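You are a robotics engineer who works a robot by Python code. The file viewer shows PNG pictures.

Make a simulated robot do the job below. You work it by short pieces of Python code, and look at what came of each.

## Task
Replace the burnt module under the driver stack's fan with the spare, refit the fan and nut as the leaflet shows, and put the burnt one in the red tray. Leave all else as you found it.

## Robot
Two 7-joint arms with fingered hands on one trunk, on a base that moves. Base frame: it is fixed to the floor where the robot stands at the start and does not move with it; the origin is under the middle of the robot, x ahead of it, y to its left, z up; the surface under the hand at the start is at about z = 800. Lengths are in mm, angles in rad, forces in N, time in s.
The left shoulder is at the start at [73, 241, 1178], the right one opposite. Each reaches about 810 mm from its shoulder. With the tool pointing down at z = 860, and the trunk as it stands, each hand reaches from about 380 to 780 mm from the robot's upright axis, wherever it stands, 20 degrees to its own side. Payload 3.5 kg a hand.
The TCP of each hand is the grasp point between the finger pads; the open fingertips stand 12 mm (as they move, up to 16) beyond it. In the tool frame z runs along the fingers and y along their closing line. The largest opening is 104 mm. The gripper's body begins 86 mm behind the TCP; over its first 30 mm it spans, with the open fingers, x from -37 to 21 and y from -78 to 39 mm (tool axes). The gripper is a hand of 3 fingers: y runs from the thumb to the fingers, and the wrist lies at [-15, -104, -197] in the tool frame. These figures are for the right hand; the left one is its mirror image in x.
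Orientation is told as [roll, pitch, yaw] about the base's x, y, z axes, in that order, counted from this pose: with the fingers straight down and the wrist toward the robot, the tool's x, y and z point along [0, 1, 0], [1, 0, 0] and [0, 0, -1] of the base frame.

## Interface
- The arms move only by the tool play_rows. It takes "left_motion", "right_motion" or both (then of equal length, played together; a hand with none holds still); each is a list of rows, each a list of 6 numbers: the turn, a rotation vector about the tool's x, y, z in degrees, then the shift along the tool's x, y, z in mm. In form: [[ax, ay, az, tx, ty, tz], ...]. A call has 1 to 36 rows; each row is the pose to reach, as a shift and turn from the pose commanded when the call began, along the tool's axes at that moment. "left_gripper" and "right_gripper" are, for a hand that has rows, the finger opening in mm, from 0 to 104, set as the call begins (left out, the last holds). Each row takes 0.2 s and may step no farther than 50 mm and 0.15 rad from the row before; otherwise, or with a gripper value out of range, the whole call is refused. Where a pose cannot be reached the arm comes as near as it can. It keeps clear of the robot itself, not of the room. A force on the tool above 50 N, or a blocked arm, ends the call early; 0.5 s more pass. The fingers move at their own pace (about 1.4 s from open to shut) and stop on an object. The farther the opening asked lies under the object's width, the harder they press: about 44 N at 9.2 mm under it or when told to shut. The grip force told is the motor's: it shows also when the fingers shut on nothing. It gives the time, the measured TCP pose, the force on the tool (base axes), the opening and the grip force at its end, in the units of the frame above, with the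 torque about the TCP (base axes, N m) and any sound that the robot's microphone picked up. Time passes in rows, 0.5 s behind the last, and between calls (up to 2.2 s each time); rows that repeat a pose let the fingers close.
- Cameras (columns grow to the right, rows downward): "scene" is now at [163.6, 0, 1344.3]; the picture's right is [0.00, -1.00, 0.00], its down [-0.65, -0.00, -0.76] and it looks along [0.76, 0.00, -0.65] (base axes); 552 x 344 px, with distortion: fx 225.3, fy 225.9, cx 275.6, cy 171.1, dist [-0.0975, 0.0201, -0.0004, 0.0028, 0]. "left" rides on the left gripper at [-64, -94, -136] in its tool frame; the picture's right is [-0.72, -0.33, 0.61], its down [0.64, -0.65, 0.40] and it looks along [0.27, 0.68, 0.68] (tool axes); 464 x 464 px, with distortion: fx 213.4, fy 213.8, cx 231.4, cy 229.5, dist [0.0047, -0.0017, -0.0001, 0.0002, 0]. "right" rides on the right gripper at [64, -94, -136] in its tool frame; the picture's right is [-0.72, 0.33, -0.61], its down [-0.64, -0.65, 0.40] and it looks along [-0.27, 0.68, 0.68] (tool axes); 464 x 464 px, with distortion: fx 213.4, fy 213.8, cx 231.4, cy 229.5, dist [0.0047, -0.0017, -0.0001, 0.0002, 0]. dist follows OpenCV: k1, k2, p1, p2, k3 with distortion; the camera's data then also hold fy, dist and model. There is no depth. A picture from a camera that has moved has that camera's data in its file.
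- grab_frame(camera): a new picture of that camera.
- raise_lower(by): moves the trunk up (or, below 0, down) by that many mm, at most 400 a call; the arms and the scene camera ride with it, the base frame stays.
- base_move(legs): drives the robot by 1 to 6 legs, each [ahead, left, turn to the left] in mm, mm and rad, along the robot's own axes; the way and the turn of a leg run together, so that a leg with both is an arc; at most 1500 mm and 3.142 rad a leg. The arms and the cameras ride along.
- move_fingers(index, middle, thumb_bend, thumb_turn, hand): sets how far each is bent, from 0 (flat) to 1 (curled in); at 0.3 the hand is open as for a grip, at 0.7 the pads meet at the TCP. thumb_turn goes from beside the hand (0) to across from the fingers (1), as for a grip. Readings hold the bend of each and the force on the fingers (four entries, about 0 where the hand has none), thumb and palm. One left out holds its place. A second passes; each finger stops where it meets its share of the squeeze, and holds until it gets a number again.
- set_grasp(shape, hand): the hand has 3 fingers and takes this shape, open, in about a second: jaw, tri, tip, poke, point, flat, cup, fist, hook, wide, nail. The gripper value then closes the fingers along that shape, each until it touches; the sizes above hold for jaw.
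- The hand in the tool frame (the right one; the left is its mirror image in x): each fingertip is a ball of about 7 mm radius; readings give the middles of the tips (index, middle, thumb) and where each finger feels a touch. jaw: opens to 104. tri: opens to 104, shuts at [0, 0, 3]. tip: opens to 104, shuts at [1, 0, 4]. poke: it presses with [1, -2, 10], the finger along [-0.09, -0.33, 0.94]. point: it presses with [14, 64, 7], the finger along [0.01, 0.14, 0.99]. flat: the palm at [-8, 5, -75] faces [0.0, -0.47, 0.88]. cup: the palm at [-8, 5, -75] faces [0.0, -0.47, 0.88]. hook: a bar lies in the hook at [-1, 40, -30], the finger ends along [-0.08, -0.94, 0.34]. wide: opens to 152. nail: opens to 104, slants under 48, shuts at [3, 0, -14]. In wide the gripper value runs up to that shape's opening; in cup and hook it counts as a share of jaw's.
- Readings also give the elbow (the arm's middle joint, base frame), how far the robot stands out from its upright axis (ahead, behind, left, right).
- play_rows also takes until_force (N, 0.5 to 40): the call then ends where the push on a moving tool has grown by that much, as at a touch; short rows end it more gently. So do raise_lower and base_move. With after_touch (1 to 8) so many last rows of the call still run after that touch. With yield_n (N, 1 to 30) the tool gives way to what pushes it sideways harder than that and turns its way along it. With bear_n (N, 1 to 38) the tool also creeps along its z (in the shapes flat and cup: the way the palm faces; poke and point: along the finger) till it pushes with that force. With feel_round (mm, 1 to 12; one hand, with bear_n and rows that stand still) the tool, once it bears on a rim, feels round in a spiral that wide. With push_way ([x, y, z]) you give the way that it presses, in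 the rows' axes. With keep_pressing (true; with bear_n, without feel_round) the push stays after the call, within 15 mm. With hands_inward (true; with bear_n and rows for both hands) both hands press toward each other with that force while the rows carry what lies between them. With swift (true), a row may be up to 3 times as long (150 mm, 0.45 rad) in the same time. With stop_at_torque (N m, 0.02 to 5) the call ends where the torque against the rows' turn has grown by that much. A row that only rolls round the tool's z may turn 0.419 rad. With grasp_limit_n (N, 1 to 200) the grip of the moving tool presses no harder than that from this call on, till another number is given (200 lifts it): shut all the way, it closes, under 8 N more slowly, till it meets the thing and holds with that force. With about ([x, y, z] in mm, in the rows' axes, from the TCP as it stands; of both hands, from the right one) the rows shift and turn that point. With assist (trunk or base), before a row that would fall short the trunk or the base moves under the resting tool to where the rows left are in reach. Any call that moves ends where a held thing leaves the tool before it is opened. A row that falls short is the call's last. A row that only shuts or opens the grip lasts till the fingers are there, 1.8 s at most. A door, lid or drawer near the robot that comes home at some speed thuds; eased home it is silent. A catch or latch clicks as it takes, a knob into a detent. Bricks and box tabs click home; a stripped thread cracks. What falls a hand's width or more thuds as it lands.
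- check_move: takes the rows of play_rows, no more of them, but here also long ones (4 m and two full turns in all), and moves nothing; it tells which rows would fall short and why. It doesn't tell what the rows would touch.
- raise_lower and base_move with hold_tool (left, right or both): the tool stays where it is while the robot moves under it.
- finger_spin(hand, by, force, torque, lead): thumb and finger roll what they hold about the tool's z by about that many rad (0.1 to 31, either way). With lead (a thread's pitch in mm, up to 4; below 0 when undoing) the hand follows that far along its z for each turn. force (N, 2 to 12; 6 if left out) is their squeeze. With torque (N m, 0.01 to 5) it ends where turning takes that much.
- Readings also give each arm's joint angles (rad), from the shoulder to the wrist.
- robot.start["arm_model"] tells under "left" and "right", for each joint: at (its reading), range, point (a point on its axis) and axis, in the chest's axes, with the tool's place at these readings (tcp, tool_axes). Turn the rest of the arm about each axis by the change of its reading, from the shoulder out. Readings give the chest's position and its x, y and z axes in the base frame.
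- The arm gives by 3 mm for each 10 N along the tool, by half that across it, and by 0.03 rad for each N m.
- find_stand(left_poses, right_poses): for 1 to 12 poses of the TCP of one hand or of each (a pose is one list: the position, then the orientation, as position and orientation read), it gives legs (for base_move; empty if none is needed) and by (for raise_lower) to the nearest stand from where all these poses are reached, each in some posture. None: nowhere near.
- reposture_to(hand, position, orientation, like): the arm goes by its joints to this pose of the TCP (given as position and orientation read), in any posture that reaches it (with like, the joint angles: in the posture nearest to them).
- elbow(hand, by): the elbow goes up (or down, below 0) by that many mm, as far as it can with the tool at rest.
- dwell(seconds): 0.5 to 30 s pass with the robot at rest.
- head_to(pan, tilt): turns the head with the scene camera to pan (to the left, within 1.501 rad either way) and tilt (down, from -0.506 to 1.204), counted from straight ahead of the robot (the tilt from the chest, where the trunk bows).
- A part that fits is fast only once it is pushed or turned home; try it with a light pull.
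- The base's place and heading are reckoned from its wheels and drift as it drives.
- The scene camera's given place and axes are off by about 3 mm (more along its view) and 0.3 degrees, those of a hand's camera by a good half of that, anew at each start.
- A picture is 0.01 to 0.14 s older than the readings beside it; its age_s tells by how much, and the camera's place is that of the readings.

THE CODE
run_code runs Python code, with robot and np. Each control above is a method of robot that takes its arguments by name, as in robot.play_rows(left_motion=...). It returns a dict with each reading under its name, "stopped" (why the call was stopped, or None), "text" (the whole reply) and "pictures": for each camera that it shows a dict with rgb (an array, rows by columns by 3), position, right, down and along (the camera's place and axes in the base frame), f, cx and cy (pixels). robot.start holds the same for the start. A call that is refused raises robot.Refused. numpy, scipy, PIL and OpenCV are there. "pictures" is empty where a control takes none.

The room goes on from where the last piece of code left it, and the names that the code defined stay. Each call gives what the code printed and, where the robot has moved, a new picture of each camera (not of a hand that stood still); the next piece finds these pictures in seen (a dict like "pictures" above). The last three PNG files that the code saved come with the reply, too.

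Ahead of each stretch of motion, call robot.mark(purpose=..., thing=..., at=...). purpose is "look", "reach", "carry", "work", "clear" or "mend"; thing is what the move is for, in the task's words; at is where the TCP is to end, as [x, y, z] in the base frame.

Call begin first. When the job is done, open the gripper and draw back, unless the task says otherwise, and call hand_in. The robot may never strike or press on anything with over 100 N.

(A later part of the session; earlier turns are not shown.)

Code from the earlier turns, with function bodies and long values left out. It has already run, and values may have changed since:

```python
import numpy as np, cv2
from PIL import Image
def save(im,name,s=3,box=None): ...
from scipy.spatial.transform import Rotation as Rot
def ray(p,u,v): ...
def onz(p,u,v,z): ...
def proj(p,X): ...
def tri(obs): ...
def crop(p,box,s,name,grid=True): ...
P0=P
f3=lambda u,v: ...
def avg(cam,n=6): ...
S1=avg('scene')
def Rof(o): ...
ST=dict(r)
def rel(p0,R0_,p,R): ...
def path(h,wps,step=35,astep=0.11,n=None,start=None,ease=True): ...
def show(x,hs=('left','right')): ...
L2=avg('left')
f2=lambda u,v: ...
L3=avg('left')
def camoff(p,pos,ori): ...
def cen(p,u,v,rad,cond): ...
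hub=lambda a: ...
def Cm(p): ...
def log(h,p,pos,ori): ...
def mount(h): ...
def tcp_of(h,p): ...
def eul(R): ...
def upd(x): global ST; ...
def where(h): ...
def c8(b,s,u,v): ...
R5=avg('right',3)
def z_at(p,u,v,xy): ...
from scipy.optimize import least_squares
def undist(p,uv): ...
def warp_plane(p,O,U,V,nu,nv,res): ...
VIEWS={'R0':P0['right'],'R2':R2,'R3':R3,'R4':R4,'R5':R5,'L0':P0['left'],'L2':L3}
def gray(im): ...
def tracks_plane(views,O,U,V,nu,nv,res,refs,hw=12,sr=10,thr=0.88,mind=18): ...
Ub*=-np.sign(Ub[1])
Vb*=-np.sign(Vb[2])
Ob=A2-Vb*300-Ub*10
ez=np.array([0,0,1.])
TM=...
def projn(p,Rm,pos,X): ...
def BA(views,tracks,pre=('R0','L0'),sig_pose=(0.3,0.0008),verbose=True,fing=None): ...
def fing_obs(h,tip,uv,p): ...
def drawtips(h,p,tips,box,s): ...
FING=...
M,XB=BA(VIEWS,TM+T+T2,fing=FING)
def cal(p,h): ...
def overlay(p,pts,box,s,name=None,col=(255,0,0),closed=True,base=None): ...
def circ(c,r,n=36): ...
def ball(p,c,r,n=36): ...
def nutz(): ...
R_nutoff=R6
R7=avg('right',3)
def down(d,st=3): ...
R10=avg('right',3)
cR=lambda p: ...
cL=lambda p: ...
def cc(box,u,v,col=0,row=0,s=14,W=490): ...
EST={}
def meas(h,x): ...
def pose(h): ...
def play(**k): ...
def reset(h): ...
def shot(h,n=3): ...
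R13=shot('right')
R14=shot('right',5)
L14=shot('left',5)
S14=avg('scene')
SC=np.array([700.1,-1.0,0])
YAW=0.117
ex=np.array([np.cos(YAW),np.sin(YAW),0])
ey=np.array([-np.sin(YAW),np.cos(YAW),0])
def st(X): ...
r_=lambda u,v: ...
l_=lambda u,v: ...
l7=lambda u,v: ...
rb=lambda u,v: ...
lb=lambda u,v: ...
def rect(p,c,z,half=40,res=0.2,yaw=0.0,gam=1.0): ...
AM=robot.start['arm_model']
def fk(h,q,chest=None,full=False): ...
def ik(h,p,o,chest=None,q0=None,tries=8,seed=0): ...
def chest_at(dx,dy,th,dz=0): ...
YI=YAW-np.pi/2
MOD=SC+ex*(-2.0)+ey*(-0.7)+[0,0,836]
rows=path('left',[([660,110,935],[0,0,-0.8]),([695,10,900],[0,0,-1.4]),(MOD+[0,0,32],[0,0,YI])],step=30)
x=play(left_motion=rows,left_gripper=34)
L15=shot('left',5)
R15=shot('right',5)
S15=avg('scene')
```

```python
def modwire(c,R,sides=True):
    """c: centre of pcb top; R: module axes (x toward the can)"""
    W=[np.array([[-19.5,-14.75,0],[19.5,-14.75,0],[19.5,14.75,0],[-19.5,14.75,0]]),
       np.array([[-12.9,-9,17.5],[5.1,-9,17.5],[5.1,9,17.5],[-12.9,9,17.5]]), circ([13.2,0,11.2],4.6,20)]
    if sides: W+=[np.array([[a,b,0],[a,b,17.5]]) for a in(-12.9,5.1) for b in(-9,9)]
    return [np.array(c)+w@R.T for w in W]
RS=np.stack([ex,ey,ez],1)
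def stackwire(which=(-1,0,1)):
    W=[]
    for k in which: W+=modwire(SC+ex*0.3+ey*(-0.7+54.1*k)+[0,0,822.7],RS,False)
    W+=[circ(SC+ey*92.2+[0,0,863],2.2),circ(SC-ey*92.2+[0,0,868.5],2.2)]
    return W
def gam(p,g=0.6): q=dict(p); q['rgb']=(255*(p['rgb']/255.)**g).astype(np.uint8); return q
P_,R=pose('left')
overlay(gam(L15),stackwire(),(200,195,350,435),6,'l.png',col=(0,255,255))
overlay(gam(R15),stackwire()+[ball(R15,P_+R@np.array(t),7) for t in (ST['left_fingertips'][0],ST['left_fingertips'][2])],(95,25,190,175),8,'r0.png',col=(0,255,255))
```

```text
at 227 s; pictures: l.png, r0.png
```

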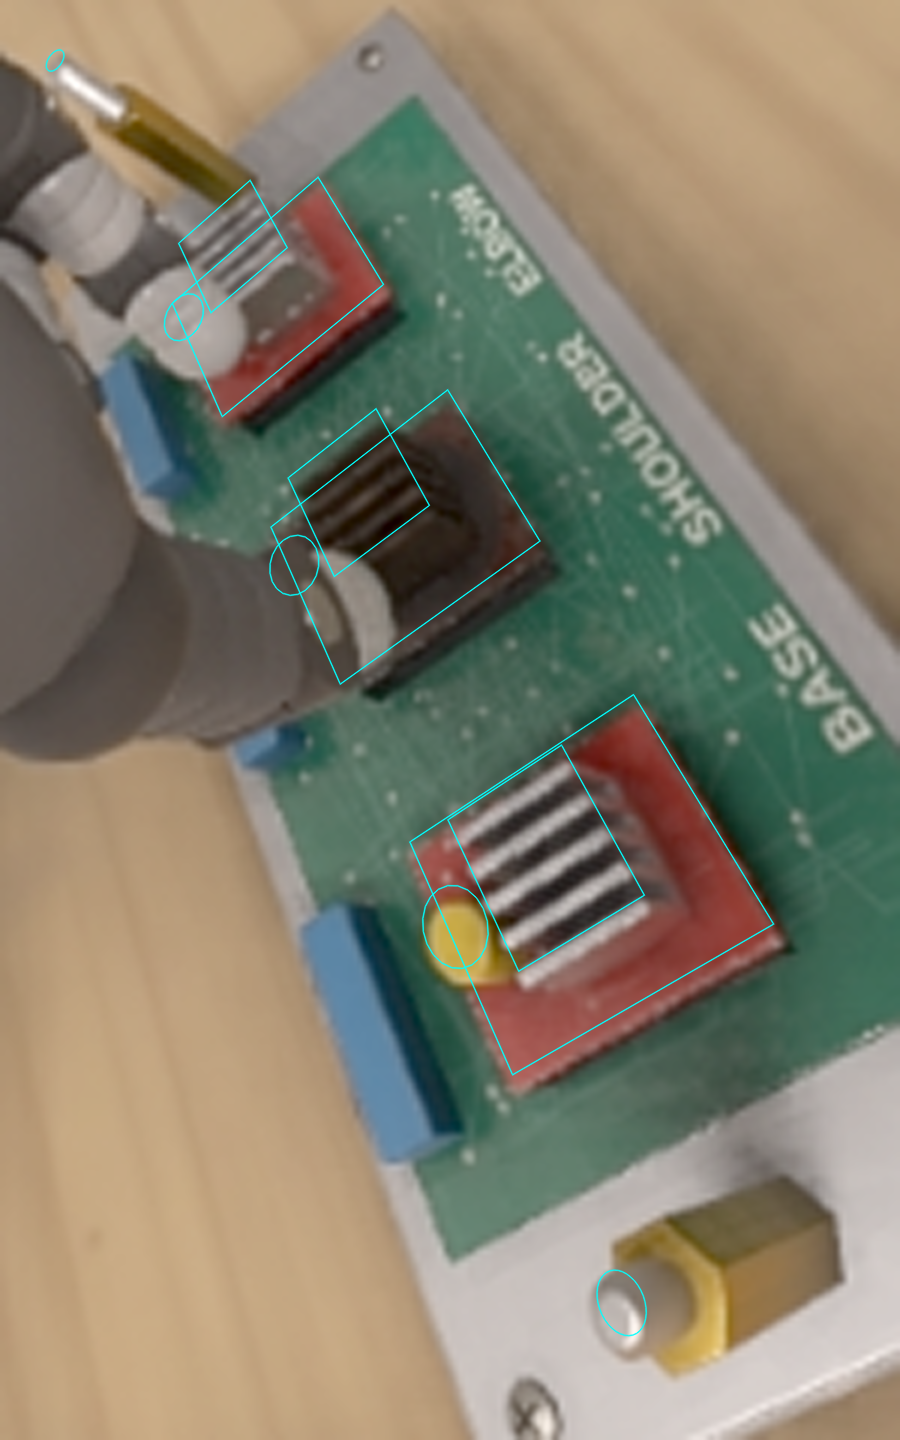

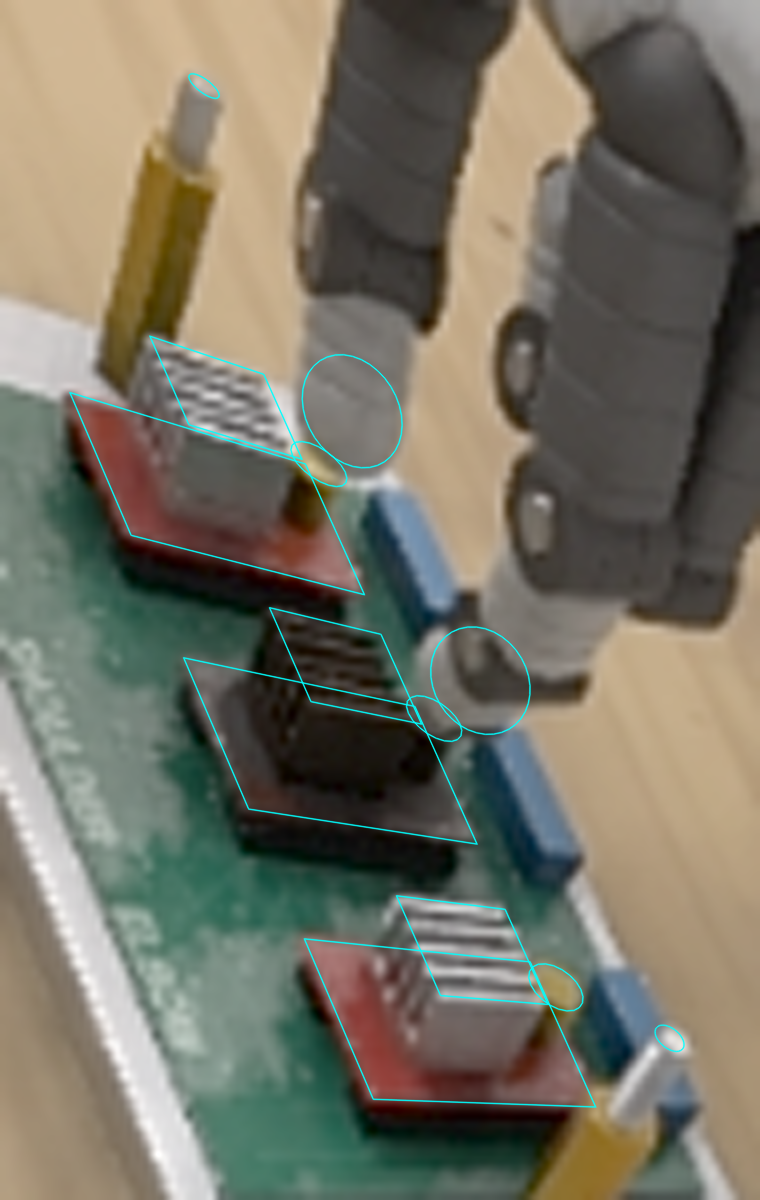

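```python
def uncal(q,h):
    m=M[0 if h=='right' else 1]; C=Cm(q)@Rot.from_rotvec(m[3:]/1000).as_matrix().T; p=dict(q); p['position']=q['position']-C@m[:3]; p['right'],p['down'],p['along']=C.T; return p
V2=dict(VIEWS); V2.update({'R7':R7,'R10':R10,'R13':uncal(R13,'right'),'R14':uncal(R14,'right'),'L14':uncal(L14,'left'),'L15':uncal(L15,'left')})
del V2['L2']; V2['L2']=L3
CV={k:cal(v,'right' if k[0]=='R' else 'left') for k,v in V2.items()}
T2=tracks_plane(CV,SC+[0,0,814.4]+ey*90-ex*18,-ey,-ex,450,110,0.4,['R13','L15','R4'],hw=13,sr=10,thr=0.78,mind=14)
print(len(T2),{k:sum(k in t for t in T2) for k in V2})
T=tracks_plane(CV,Ob,Ub,Vb,440,325,1.0,['R2','L2'],sr=8)
print(len(T),{k:sum(k in t for t in T) for k in V2})
l15=lambda u,v:c8((200,195),6,u,v)
TM2=[{'L15':f3(911,1243),'R14':f3(360,106),'L14':c8((300,30),7,166,984),'R10':cc((95,200),243,227)},
     {'L15':l15(63,70),'R14':c8((95,55),11,922,1105),'L14':c8((300,30),7,1058,55),'R7':cc((210,127),1280,175,2)},
     {'L15':l15(460,940),'R14':c8((95,55),11,434,310),'L14':c8((300,30),7,318,893)},
     {'L15':f3(1172,1146),'R5':c8((120,100),6,219,246),'L14':c8((300,30),7,396,1236),'R10':f3(175,812),'R14':c8((60,20),6,103,238)},
     {'L15':f3(866,1292),'L14':c8((300,30),7,101,1061),'R14':c8((95,55),11,467,265)},
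     {'L15':l15(371,59),'R4':c8((0,80),5,852,1240),'R5':c8((120,100),6,149,1156),'R3':f3(469,998),'R10':f3(682,1134)},
     {'L15':l15(415,96),'R4':c8((0,80),5,773,1207),'R5':c8((120,100),6,140,1048),'R3':f3(427,981),'R13':c8((60,160),5,803,1050)}]
a=drawtips('left',L15['raw'],[ST['left_fingertips'][0]],(210,230,255,275),12);b=drawtips('left',L15['raw'],[ST['left_fingertips'][2]],(235,275,280,320),12)
Image.fromarray(np.hstack([a,b])).save('t.png')
M1,XB=BA(V2,TM2+TM[:2]+T+T2,sig_pose=(0.6,0.0012),fing=FING[:4]); print([st(v) for v in XB[:9]])
```

```text
24 {'R0': 22, 'R2': 11, 'R3': 19, 'R4': 19, 'R5': 12, 'L0': 13, 'R7': 22, 'R10': 17, 'R13': 24, 'R14': 14, 'L14': 18, 'L15': 24, 'L2': 14}
129 {'R0': 108, 'R2': 107, 'R3': 71, 'R4': 49, 'R5': 47, 'L0': 71, 'R7': 43, 'R10': 61, 'R13': 63, 'R14': 112, 'L14': 68, 'L15': 3, 'L2': 68}
left [231.51 253.65]
left [253.89 300.85]
rms px 0.06469473795406253
R mount [-0.46  0.67  2.05  0.29  2.58  1.63] +- [0.34 0.34 0.65 1.13 0.98 1.16]
L mount [ 0.33  1.83  0.81  1.57 -1.35 -0.39] +- [0.58 0.52 0.69 1.22 1.11 1.23]
base [-0.4  -0.83 -0.22]
R0 [-0.38 -0.01  0.7  -2.23 -0.26  0.48]
R2 [-0.23 -0.27 -0.64  0.73  0.95 -0.09]
R3 [ 0.04 -0.12 -0.27 -0.17 -0.72  2.14]
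R4 [-0.47  0.89  0.23 -0.22  0.62  0.55]
R5 [ 0.37 -0.2   0.24  0.15 -0.1  -0.09]
L0 [ 0.35 -0.07 -0.34  0.42 -0.17  0.01]
R7 [ 1.05 -0.13 -1.25  0.53 -0.2  -2.43]
R10 [-0.07 -0.2  -0.22 -0.37 -0.05  0.12]
R13 [ 0.34 -0.17  1.13  0.32 -0.01  0.25]
R14 [-0.27  0.39  0.25  1.33  0.36 -1.43]
L14 [-0.36 -0.03 -0.25 -0.03  0.38 -0.04]
L15 [ 0.1  -0.28  0.77 -0.86  0.2  -0.01]
L2 [-0.47  0.19 -0.36 -0.06  0.29  0.01]
[array([  0.59,  92.  , 863.94]), array([  0.4 , -92.17, 868.34]), array([ 13.98,  53.67, 834.01]), array([-39.02,  95.83, 812.6 ]), array([ 40.96,  95.7 , 812.5 ]), array([-39.24, -96.14, 812.46]), array([-41.77, -80.61, 813.1 ]), array([  0.72,  -0.27, 870.31]), array([  0.76, -92.31, 873.22])]
at 227 s; pictures: t.png
```

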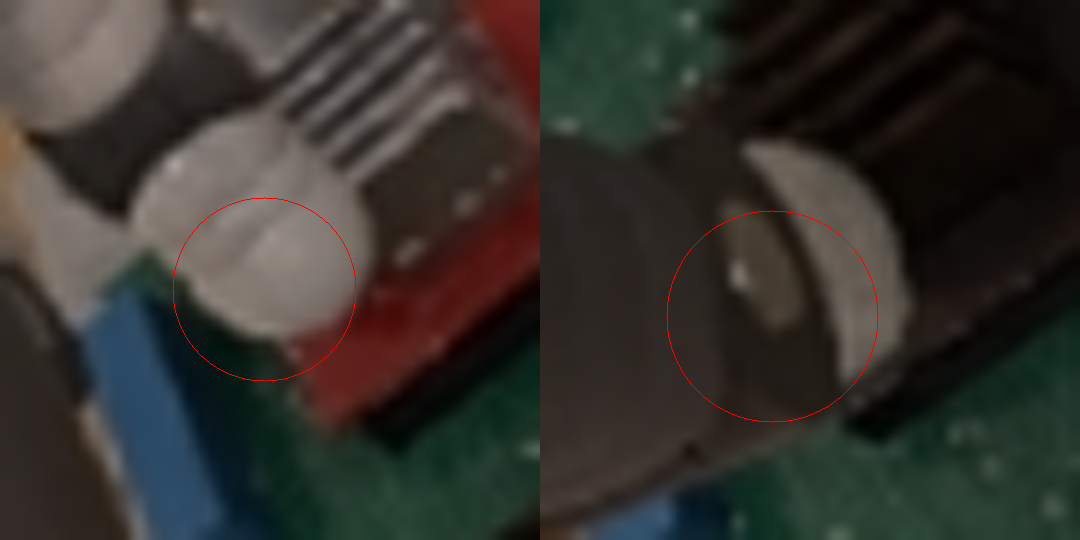

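```python
FING2=FING+[fing_obs('left',[0.2,24.2,3.8],(232.8,250.2),L15['raw'])]
M1,XB=BA(V2,TM2+TM[:2]+T+T2,sig_pose=(0.6,0.0012),fing=FING2,verbose=False); print(M1); print(np.array([st(v) for v in XB[:9]]))
Mold=M.copy(); M=M1
# landmarks on the green board, for locating a camera against the stack
allT=TM2+TM[:2]+T+T2
def resect(p,k,sel=None):
    pts=[(XB[i],t[k]) for i,t in enumerate(allT) if k in t]
    X=np.array([a for a,b in pts]);un=undist(p,[b for a,b in pts]);C=Cm(p)
    def res(z):
        c=(X-p['position']-z[:3])@(Rot.from_rotvec(z[3:]/1000).as_matrix()@C); return np.concatenate([((c[:,:2]/c[:,2:]-un)*213/0.2).ravel(),z[:3]/1.0,z[3:]/1.5])
    z=least_squares(res,np.zeros(6),loss='soft_l1').x; q=dict(p); q['position']=p['position']+z[:3]; q['right'],q['down'],q['along']=(Rot.from_rotvec(z[3:]/1000).as_matrix()@C).T; print(k,z); return q
AV={k:resect(cal(V2[k],'right' if k[0]=='R' else 'left'),k) for k in('L14','L15','R14','R13','R7')}
SC=np.array([*(XB[0][:2]+XB[1][:2])/2,0]); d=XB[0]-XB[1]; YAW=np.arctan2(-d[0],d[1]); print(SC,YAW,XB[3]-XB[5])
ex=np.array([np.cos(YAW),np.sin(YAW),0]);ey=np.array([-np.sin(YAW),np.cos(YAW),0]);RS=np.stack([ex,ey,ez],1)
def modwire(c,R,sides=True):
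    W=[np.array([[-20,-15,0],[20,-15,0],[20,15,0],[-20,15,0]]),
       np.array([[-13,-9,17.5],[5,-9,17.5],[5,9,17.5],[-13,9,17.5]]), circ([13.4,0,11.2],4.6,20)]
    if sides: W+=[np.array([[a,b,0],[a,b,17.5]]) for a in(-13,5) for b in(-9,9)]
    return [np.array(c)+w@R.T for w in W]
ZP=822.6
def stackwire(which=(-1,0,1)):
    W=[]
    for k in which: W+=modwire(SC+ey*(54*k)+[0,0,ZP],RS,False)
    W+=[circ(SC+ey*92+[0,0,863.5],2.2),circ(SC-ey*92+[0,0,868.5],2.2)]
    return W
overlay(gam(AV['L15']),stackwire(),(200,195,350,435),6,'l.png',col=(0,255,255))
overlay(gam(AV['R14']),stackwire(),(95,25,190,175),8,'r0.png',col=(0,255,255))
overlay(gam(AV['L14']),stackwire(),(315,70,464,190),8,'t.png',col=(0,255,255))
```

```text
[[-0.57  0.73  2.15  0.61  2.47  1.23]
 [ 0.38  2.41  0.82  1.17 -1.56 -0.85]]
[[  0.65  92.27 863.55]
 [  0.55 -92.08 867.97]
 [ 14.07  53.91 833.6 ]
 [-39.01  96.08 812.16]
 [ 41.06  95.99 812.06]
 [-39.13 -96.09 812.04]
 [-41.67 -80.55 812.68]
 [  0.82  -0.1  869.94]
 [  0.91 -92.23 872.86]]
L14 [-0.28 -0.09 -0.26 -0.21  0.03 -0.16]
L15 [-0.23 -0.48  0.83 -0.86  0.27 -0.09]
R14 [-0.24  0.33  0.19  1.31  0.33 -1.6 ]
R13 [0.33 0.   1.17 0.4  0.3  0.29]
R7 [ 1.05 -0.14 -1.43  0.57 -0.34 -2.61]
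[700.68  -0.84   0.  ] 0.1164581344477243 [-22.32 190.87   0.11]
at 227 s; pictures: l.png, r0.png, t.png
```

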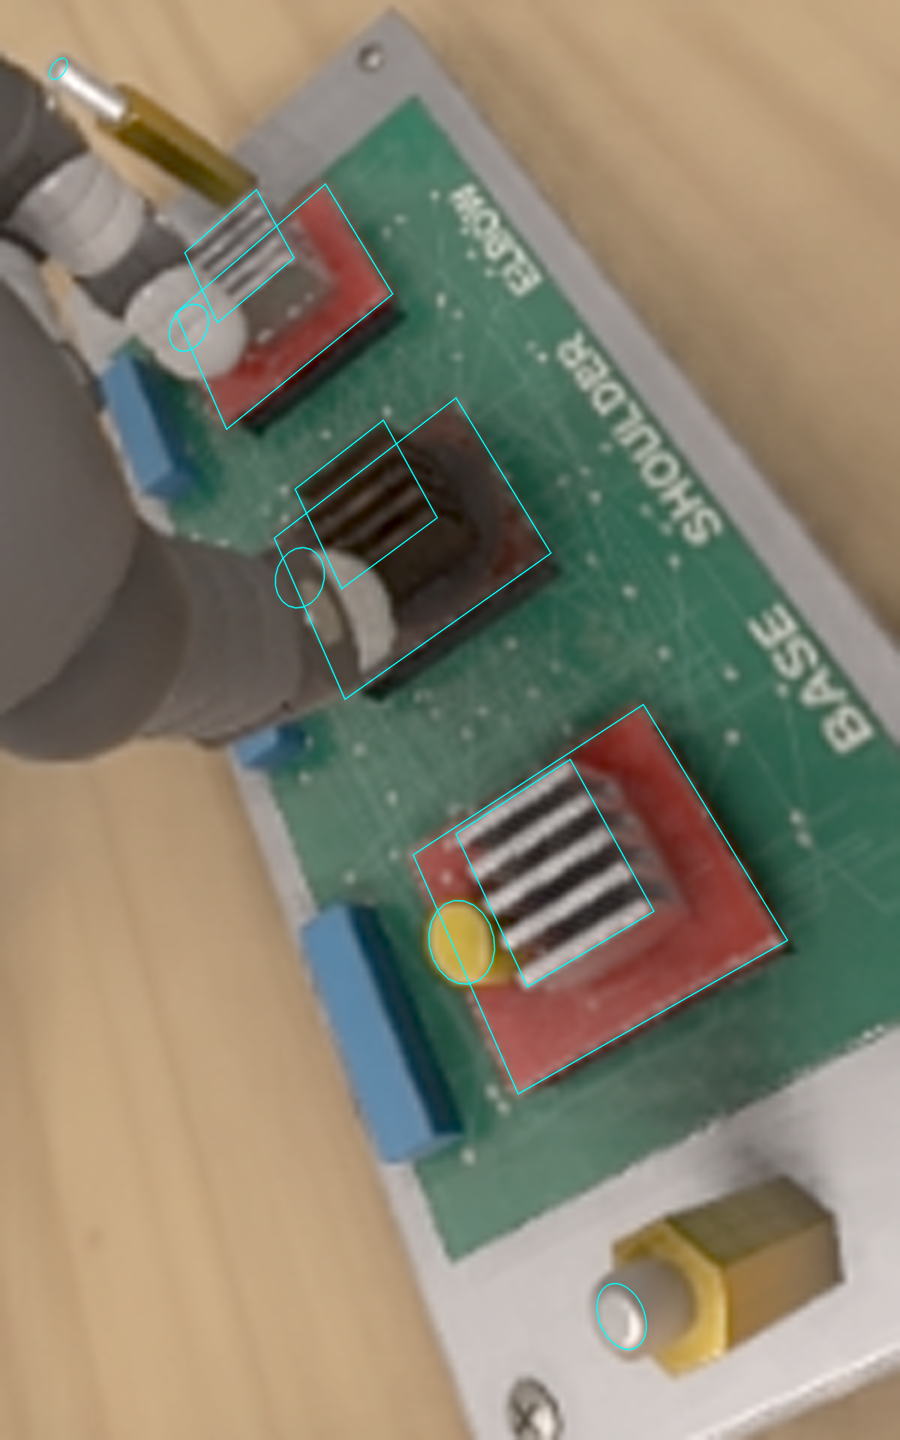

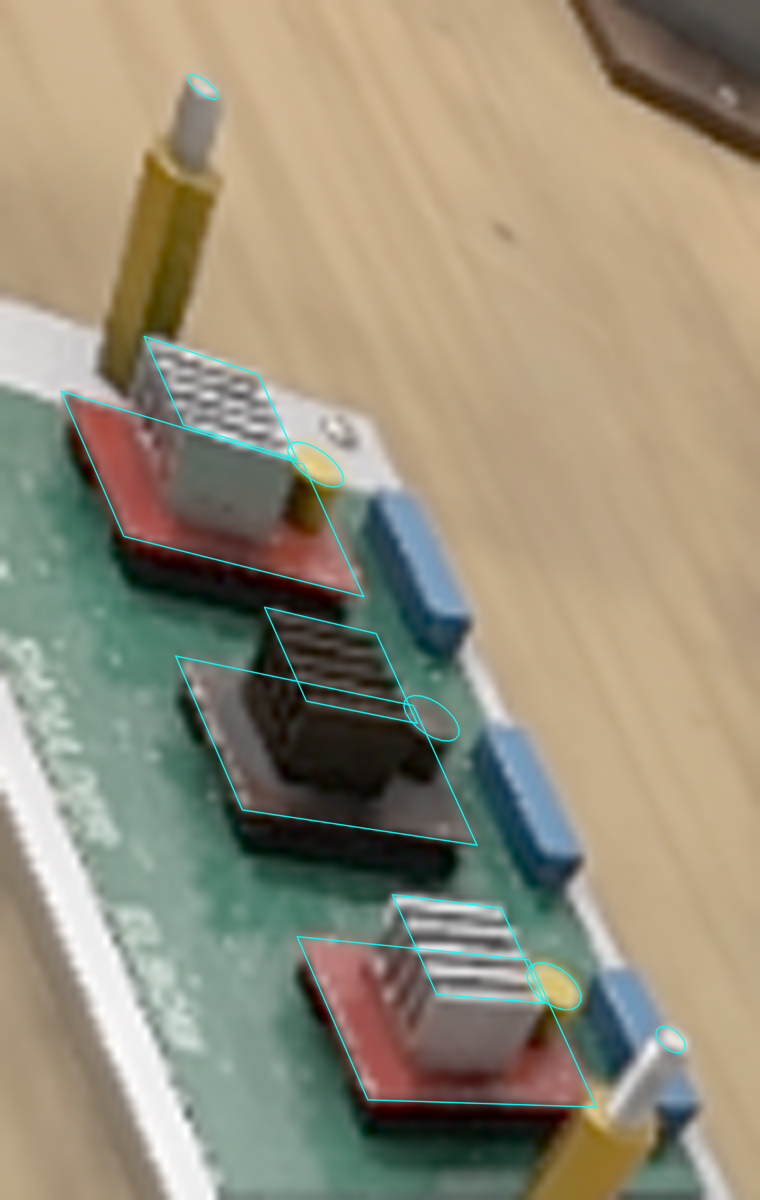

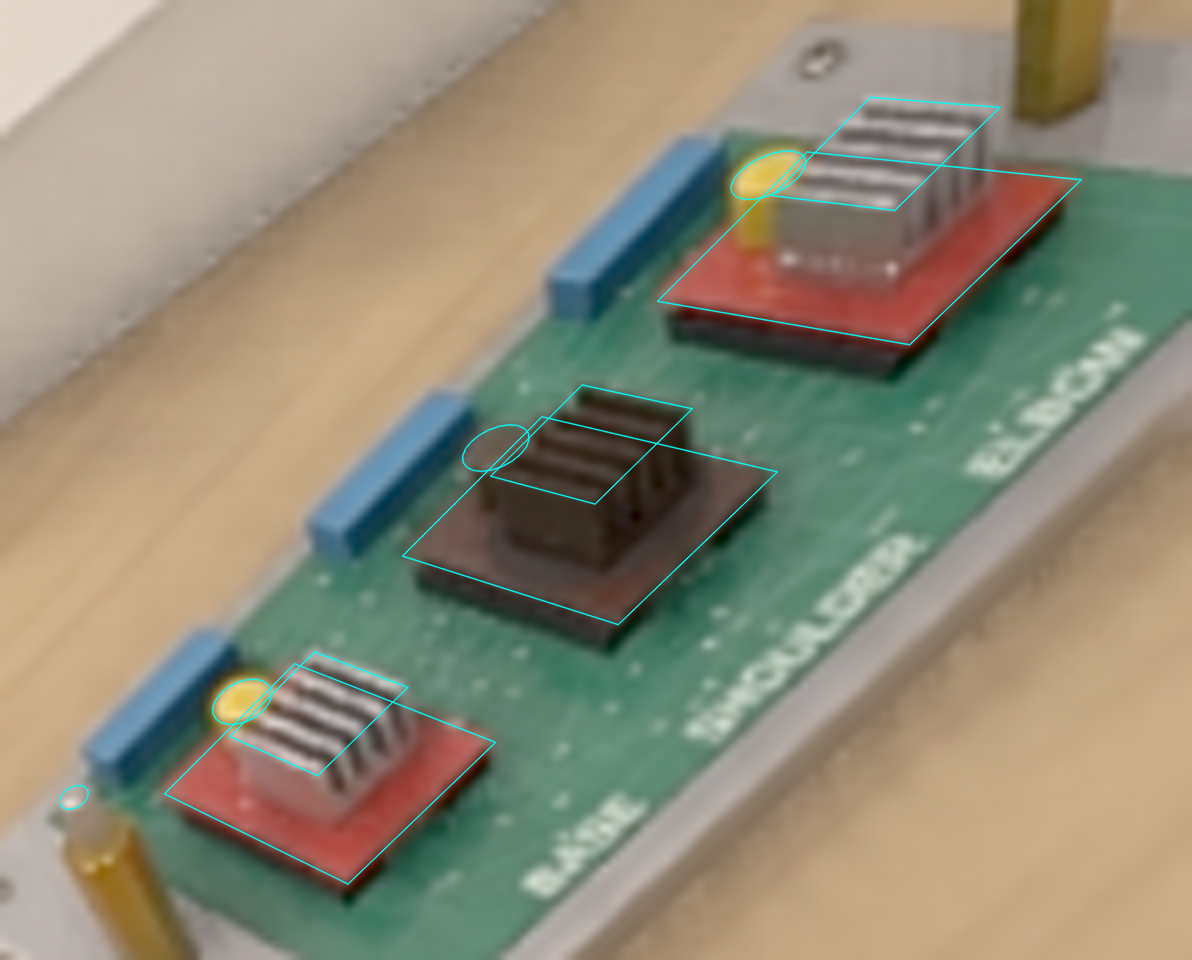

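```python
ZP=822.2; YI=YAW-np.pi/2
def tcp_from_cal(q,h): return tcp_of(h,uncal(q,h))
GZ=812.7
def board_rect(p,res=0.4): return warp_plane(p,SC+[0,0,GZ]+ey*112+ex*52,-ey,-ex,int(224/res),int(104/res),res)
REFS=[board_rect(AV[k]) for k in('L15','R13')]
def locate(q,h,verbose=True):
    """refine a calibrated camera against the print and screws of the stack"""
    for it in range(2):
        im,uv,ok=board_rect(q);G=cv2.GaussianBlur(gray(im),(0,0),1.2);X=[];U=[];hw=13;sr=9
        for ri,(rim,_,rok) in enumerate(REFS):
            RG=cv2.GaussianBlur(gray(rim),(0,0),1.2)
            for a,b in [(-34,y) for y in range(-66,67,11)]+[(-40,96),(-40,-96),(40,96),(40,-96),(-42,80.5),(-42,-80.5)]:
                u=int((112-b)/0.4);v=int((52-a)/0.4)
                if v+hw+sr>=G.shape[0]: v=G.shape[0]-hw-sr-1
                if not(rok[v-hw:v+hw+1,u-hw:u+hw+1].all() and ok[v-hw-3:v+hw+4,u-hw-3:u+hw+4].all()): continue
                t=RG[v-hw:v+hw+1,u-hw:u+hw+1]
                if t.std()<8: continue
                c=cv2.matchTemplate(G[v-hw-sr:v+hw+sr+1,u-hw-sr:u+hw+sr+1],t,cv2.TM_CCOEFF_NORMED);j,i=np.unravel_index(c.argmax(),c.shape)
                if c[j,i]<0.8 or i in(0,2*sr) or j in(0,2*sr): continue
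                du=i-sr+0.5*(c[j,i-1]-c[j,i+1])/(c[j,i-1]-2*c[j,i]+c[j,i+1]); dv=j-sr+0.5*(c[j-1,i]-c[j+1,i])/(c[j-1,i]-2*c[j,i]+c[j+1,i])
                O=SC+[0,0,GZ]+ey*112+ex*52
                X.append(O-ey*u*.4-ex*v*.4);U.append(proj(q,O-ey*(u+du)*.4-ex*(v+dv)*.4)[0])
        X=np.array(X);un=undist(q,U);C=Cm(q)
        if it==0: q0=q
        C0=Cm(q0)
        def res(z):
            c=(X-q0['position']-z[:3])@(Rot.from_rotvec(z[3:]/1000).as_matrix()@C0); return np.concatenate([((c[:,:2]/c[:,2:]-un)*213/0.3).ravel(),z[:3]/1.0,z[3:]/1.5])
        r=least_squares(res,np.zeros(6),loss='soft_l1');z=r.x
        q=dict(q0); q['position']=q0['position']+z[:3]; q['right'],q['down'],q['along']=(Rot.from_rotvec(z[3:]/1000).as_matrix()@C0).T
    q['tcp']=tcp_from_cal(q,h)
    if verbose: print('locate',h,len(X),z,'rms',round(np.sqrt(np.mean(r.fun[:-6]**2))*.3,2),'tcp',q['tcp'][0],'stack',st(q['tcp'][0]),np.round(eul(q['tcp'][1])*1000,1))
    return q
q=locate(shot('left'),'left'); EST['left']=(*q['tcp'],0.05)
MOD=SC+ex*(-2.5)+[0,0,835.4]
x=play(left_motion=path('left',[(MOD+[0,0,12],[0,0,YI]),(MOD,[0,0,YI])],n=5),left_gripper=30); show(x,['left']); where('left')
L16=locate(shot('left'),'left');R16=shot('right')
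overlay(gam(L16),stackwire(),(200,205,310,335),8,'l.png',col=(0,255,255));crop(gam(R16),(95,55,190,175),8,'r0.png')
```

```text
locate left 30 [-0.22 -0.63  0.58 -0.42 -0.04 -0.22] rms 0.11 tcp [699.2   -1.85 867.73] stack [ -1.59  -0.84 867.73] [   -0.4     1.6 -1451.6]
stopped: None clock 228.4
left [698.0, -0.7, 835.4] [0.001, 0.001, -1.45] F [0.4, 0.3, -0.1] M [-0.04, -0.01, -0.01] w 29.2 g 0.1 ff [0.1, 0.0, 0.1, 0.0, 0.0, 0.0]
   tips [[-0.4, 22.3, 4.4], [9.0, -4.2, -46.8], [0.2, -22.6, 3.9]]
  > left joints allow a turn about the tool's z of: [0.175, -2.443]
left tcp~ [698.11  -0.94 835.44] [   -0.3     0.3 -1453.7] mrad
locate left 30 [ 0.47  0.1  -0.11  0.36 -0.48  1.43] rms 0.26 tcp [698.76  -0.69 835.34] stack [ -1.89   0.36 835.34] [    0.2     0.6 -1452.2]
at 228 s; pictures: scene, left, l.png, r0.png
```

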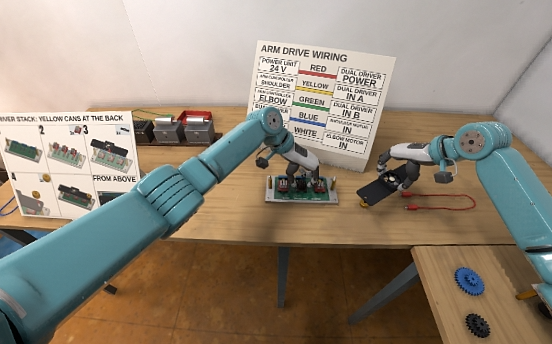

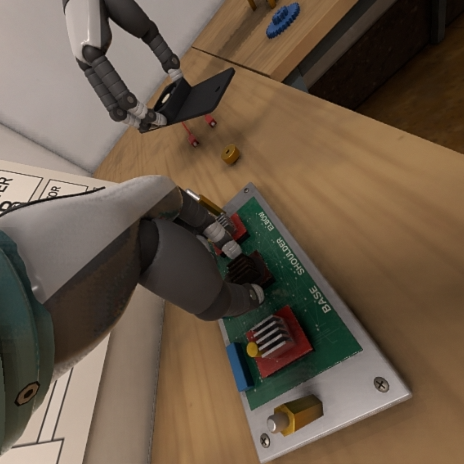

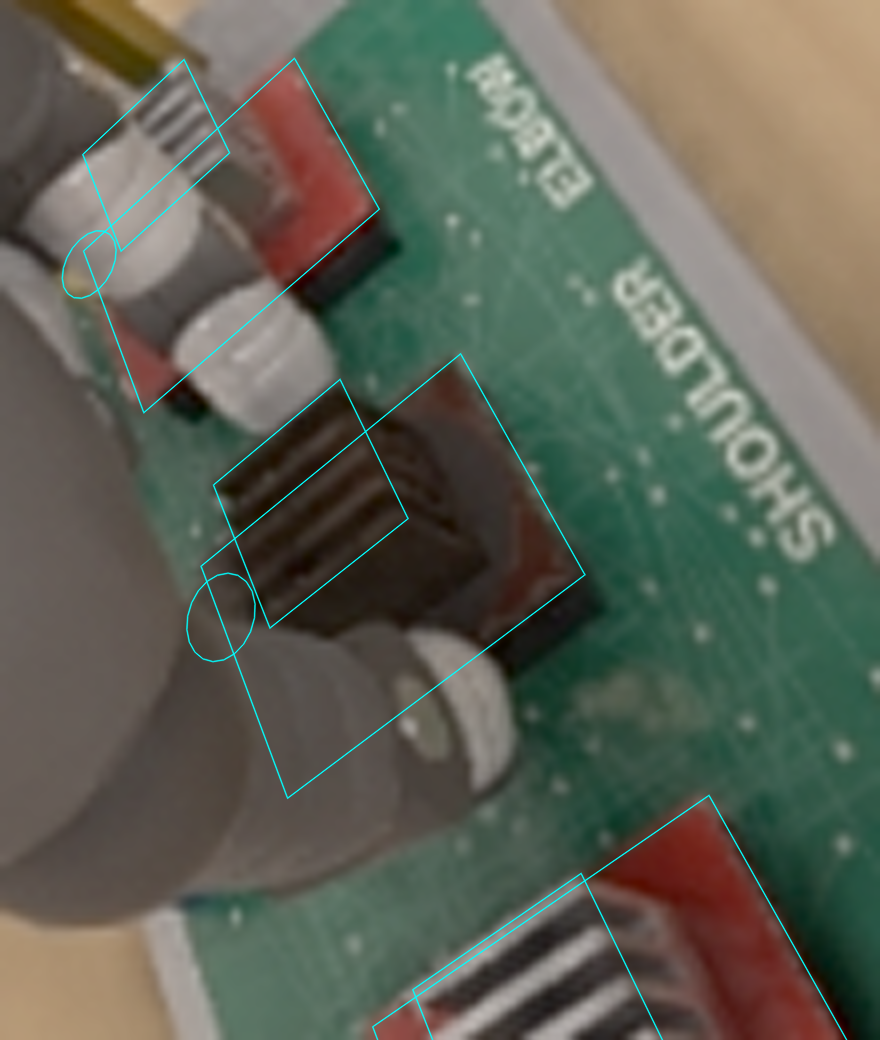

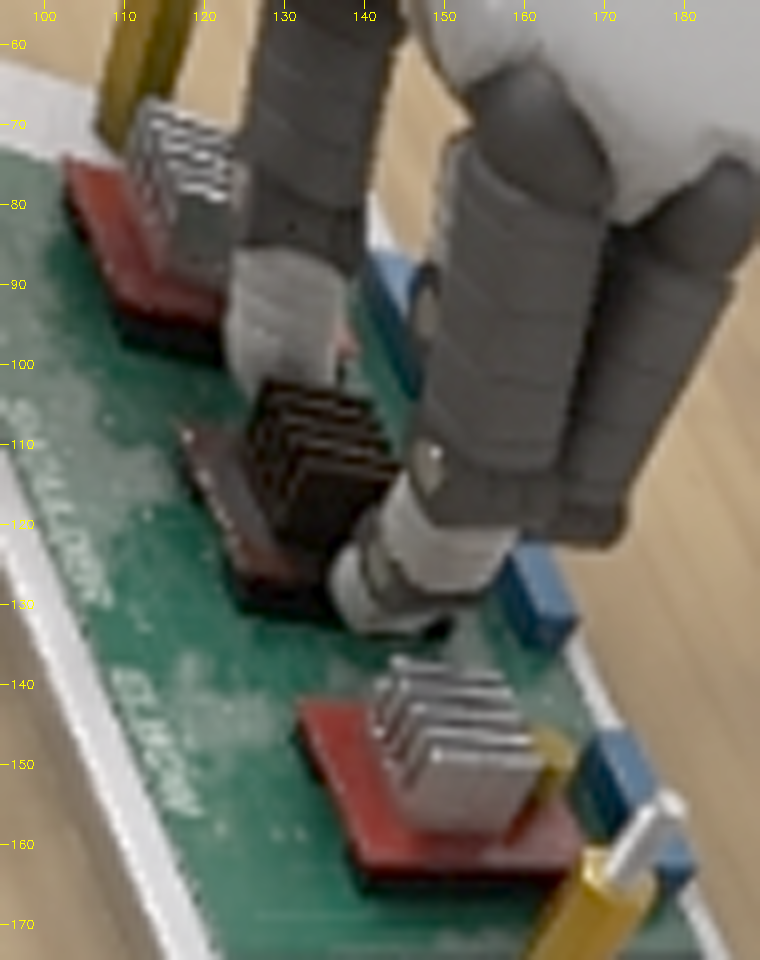

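```python
EST['left']=(*L16['tcp'],0.05)
x=play(left_motion=[[0]*6]*4,left_gripper=0,grasp_limit_n=22); show(x,['left']); where('left')
L17=locate(shot('left'),'left');R17=shot('right')
overlay(gam(L17),stackwire(),(200,205,310,335),8,'l.png',col=(0,255,255));crop(gam(R17),(95,55,190,175),8,'r0.png')
```

```text
stopped: None clock 230.2
left [698.2, -2.5, 835.7] [0.0, -0.004, -1.45] F [0.6, -0.9, 1.1] M [-0.16, 0.0, 0.02] w 9.1 g 22.5 ff [21.4, 0.0, 0.1, 0.1, 20.5, 0.0]
   tips [[0.4, 12.2, 5.5], [9.4, -3.0, -54.1], [0.4, -15.4, 2.7]]
  > left joints allow a turn about the tool's z of: [0.175, -2.443]
left tcp~ [698.73  -0.89 835.28] [   -0.1    -0.3 -1451.9] mrad
locate left 30 [-0.11 -0.23  0.1  -2.53 -0.41  0.37] rms 0.21 tcp [698.7   -1.43 835.63] stack [ -2.03  -0.36 835.63] [   -0.     -2.9 -1451.6]
at 230 s; pictures: scene, left, l.png, r0.png
```

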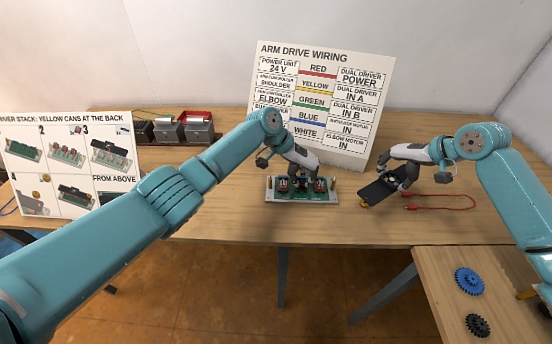

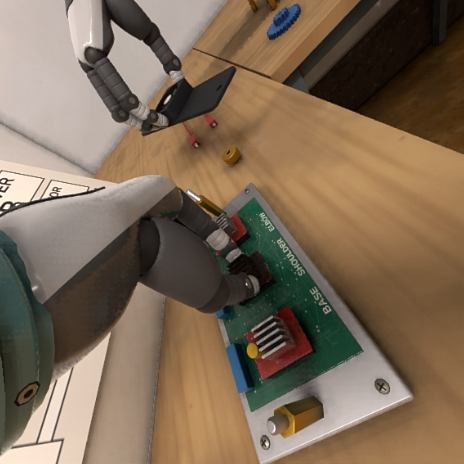

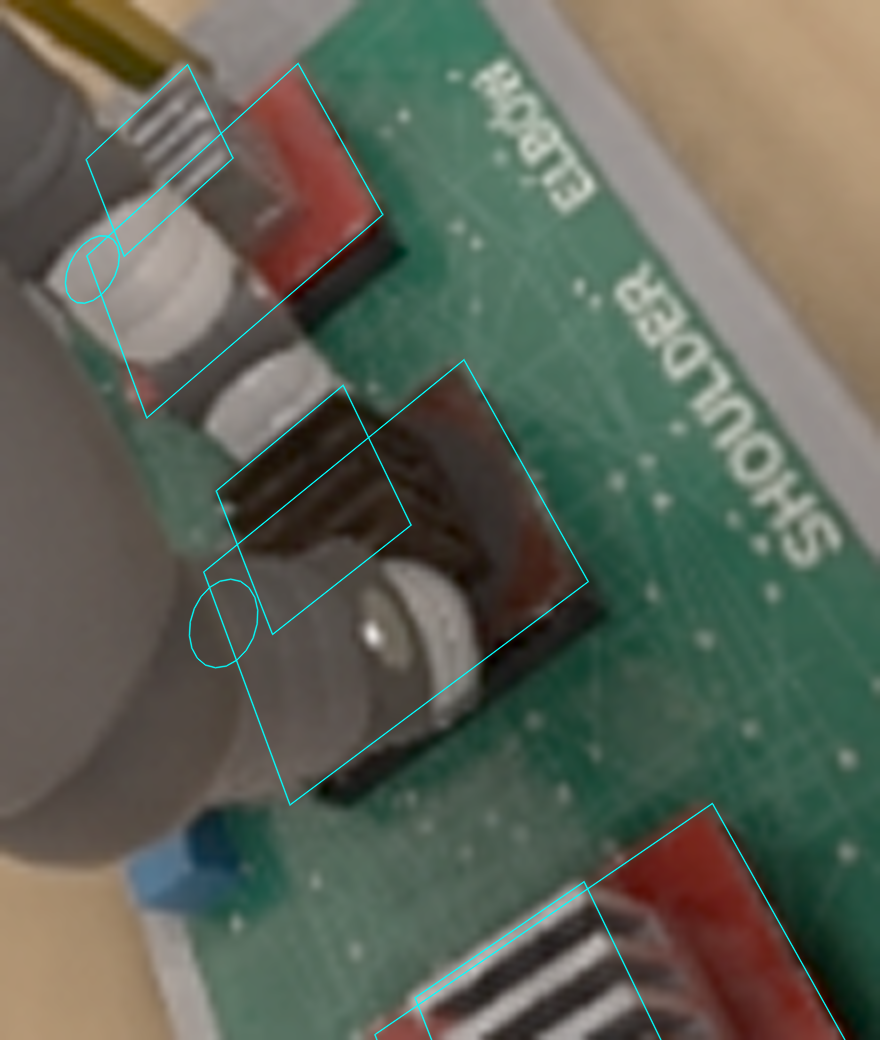

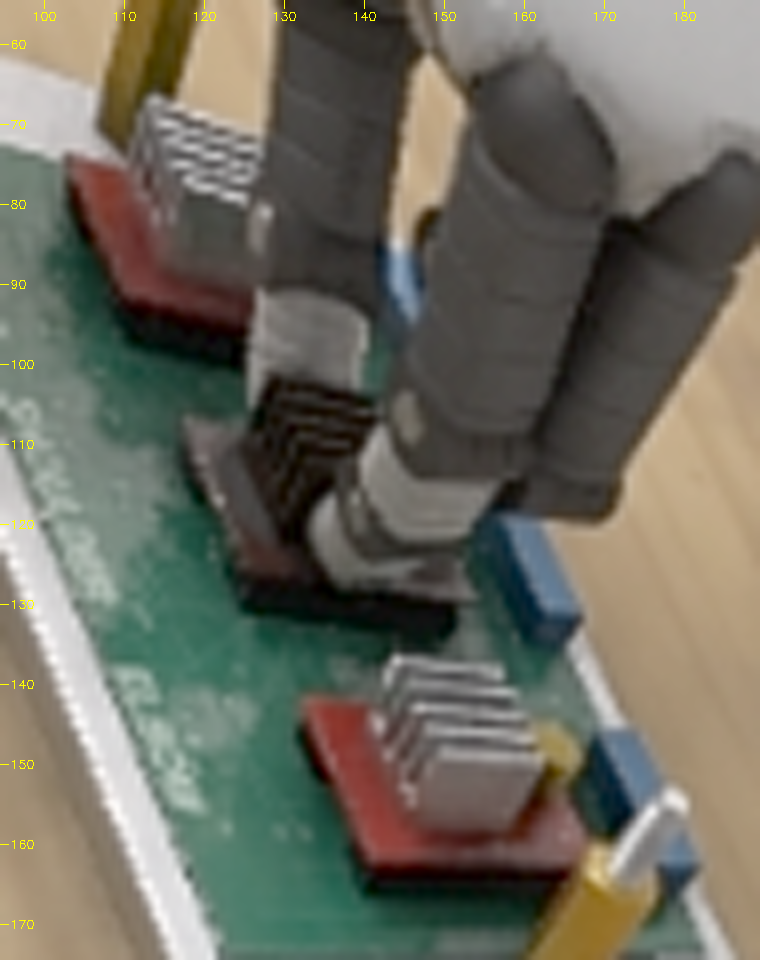

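```python
robot.mark(purpose="work",thing="burnt module",at=[698.5,-1,860])
rows=[[0,0,0,0,0,-z] for z in (1.5,3,4.5,6,8,10,13,17,21,25)]
x=play(left_motion=rows,until_force=30); show(x,['left']); where('left')
L18=locate(shot('left'),'left');R18=shot('right')
crop(gam(L18),(200,205,310,335),8,'l.png');crop(gam(R18),(95,55,190,175),8,'r0.png')
```

```text
stopped: None clock 232.6
left [698.1, -1.6, 860.4] [-0.001, 0.002, -1.458] F [-0.3, -0.5, -0.9] M [0.01, 0.03, 0.04] w 9.1 g 22.0 ff [21.8, 0.0, 0.0, 0.0, 21.0, 0.0]
   tips [[0.2, 11.4, 3.8], [9.3, -2.5, -57.9], [0.0, -14.0, 3.4]]
  > left joints allow a turn about the tool's z of: [0.175, -2.443]
  > heard: pop
left tcp~ [698.56  -0.88 860.21] [   -0.5     0.3 -1453.5] mrad
locate left 29 [ 0.22  0.12  0.31  0.45 -0.38 -5.76] rms 0.14 tcp [698.33  -1.12 860.51] stack [ -2.37  -0.01 860.51] [   -0.1     0.7 -1459.3]
at 233 s; pictures: scene, left, l.png, r0.png
```

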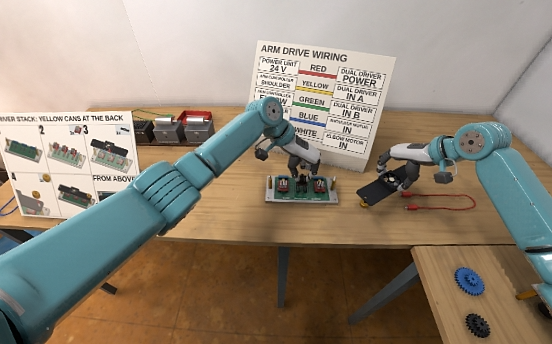

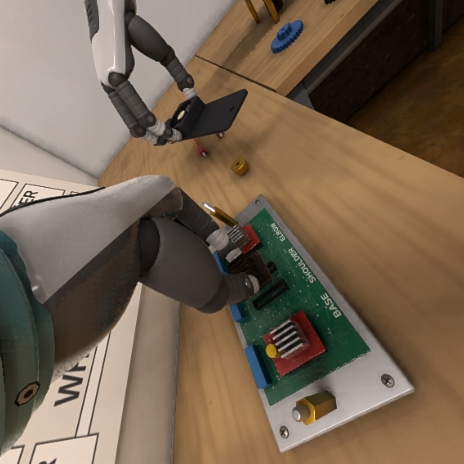

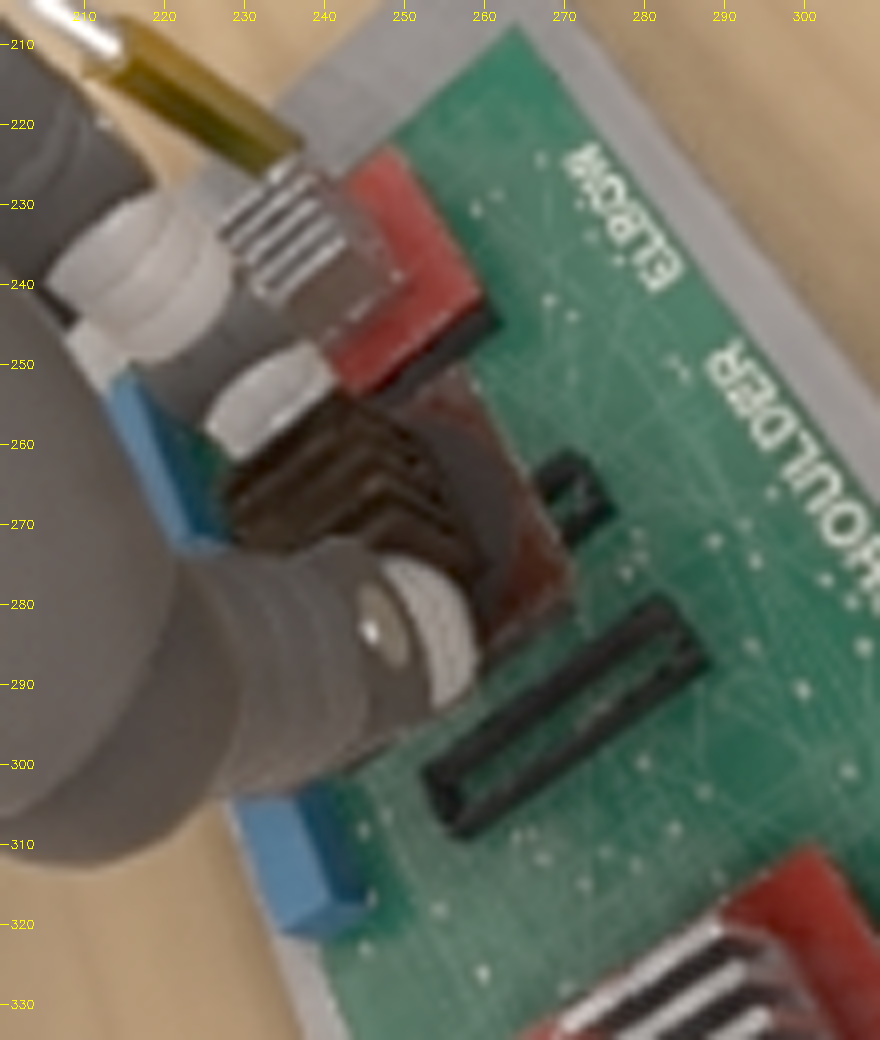

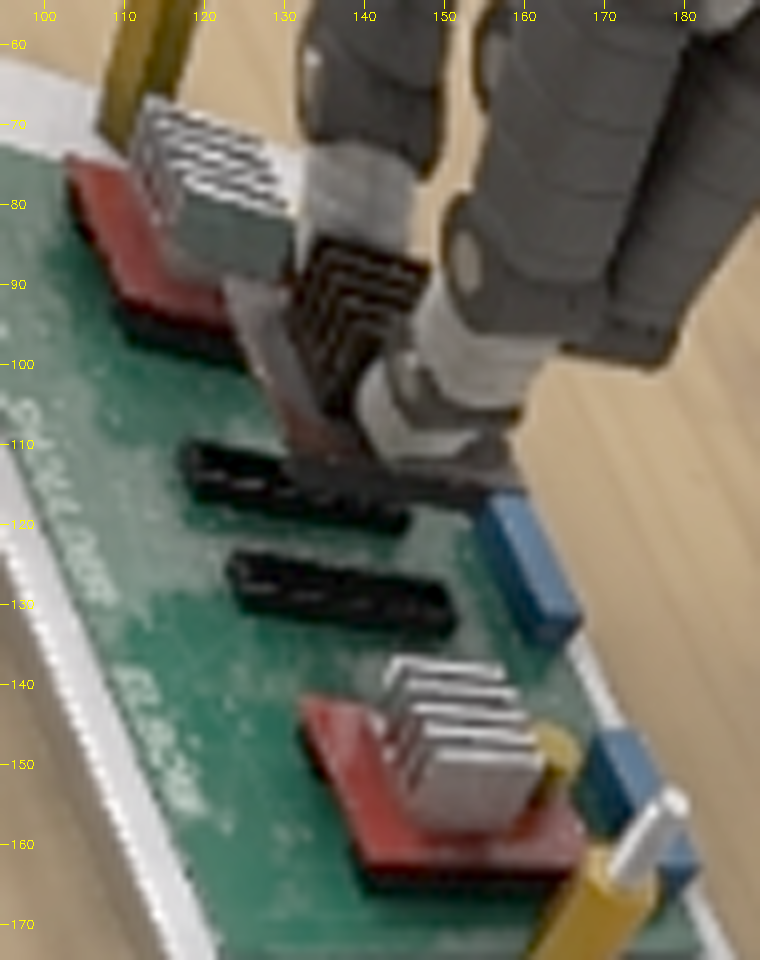

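```python
print('leaflet top right',tri([(S15,*f3(393,333)),(P0['scene'],*f3(344,384))]),tri([(S15,*f3(393,333)),(S1,291.8,102.6)]))
print('leaflet foot',onz(cL(L2),*f2(372,625),805),onz(cL(L2),*f2(444,868),805),onz(cL(L2),*f2(322,684),805))
# top right via plane: two points on the right edge
print(tri([(cL(L2),*f2(172,716)),(S15,*f3(408,455))]))
for xy in [(620,200),(660,200),(700,220),(620,260),(660,260),(720,280),(715,358)]:
    s=''
    for yw in (-2.0,-1.8,-1.6,1.15,1.35,1.55,1.7):
        e,m,q=ik('left',np.array([*xy,828.]),[0,0,yw],q0=[1.0,0.2,-0.6,1.2,0.7,-1.5,0.6+yw],tries=2); s+=f' {yw}:({e},{m})'
    print(xy,s)
```

```text
leaflet top right (array([ 657.49,  420.71, 1072.91]), [0.0, 0.0]) (array([ 667.57,  431.4 , 1067.99]), [1.7, 1.7])
leaflet foot [695.58 421.78 805.  ] [514.22 400.7  805.  ] [678.97 499.32 805.  ]
(array([625.7 , 438.61, 965.4 ]), [4.4, 4.4])
(620, 200)  -2.0:(0.0,0.47) -1.8:(0.0,0.5) -1.6:(0.0,0.5) 1.15:(0.0,0.4) 1.35:(0.0,0.34) 1.55:(0.0,0.29) 1.7:(0.0,0.22)
(660, 200)  -2.0:(0.0,0.47) -1.8:(0.0,0.5) -1.6:(0.0,0.5) 1.15:(0.0,0.42) 1.35:(0.0,0.32) 1.55:(0.0,0.34) 1.7:(0.0,0.29)
(700, 220)  -2.0:(16.8,0.16) -1.8:(5.6,0.16) -1.6:(0.0,0.5) 1.15:(0.0,0.29) 1.35:(0.0,0.24) 1.55:(0.0,0.24) 1.7:(0.0,0.27)
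(620, 260)  -2.0:(0.0,0.45) -1.8:(0.0,0.5) -1.6:(0.0,0.5) 1.15:(0.0,0.4) 1.35:(0.0,0.38) 1.55:(0.0,0.34) 1.7:(0.0,0.27)
(660, 260)  -2.0:(0.0,0.43) -1.8:(0.0,0.49) -1.6:(0.0,0.5) 1.15:(0.0,0.3) 1.35:(0.0,0.41) 1.55:(0.0,0.35) 1.7:(0.0,0.29)
(720, 280)  -2.0:(36.0,0.16) -1.8:(25.5,0.16) -1.6:(13.7,0.16) 1.15:(0.0,0.35) 1.35:(0.0,0.29) 1.55:(0.0,0.29) 1.7:(0.0,0.31)
(715, 358)  -2.0:(46.5,0.16) -1.8:(37.1,0.16) -1.6:(26.2,0.16) 1.15:(0.0,0.38) 1.35:(0.0,0.33) 1.55:(0.0,0.31) 1.7:(0.0,0.3)
at 233 s; pictures: none, as the robot has not moved
```

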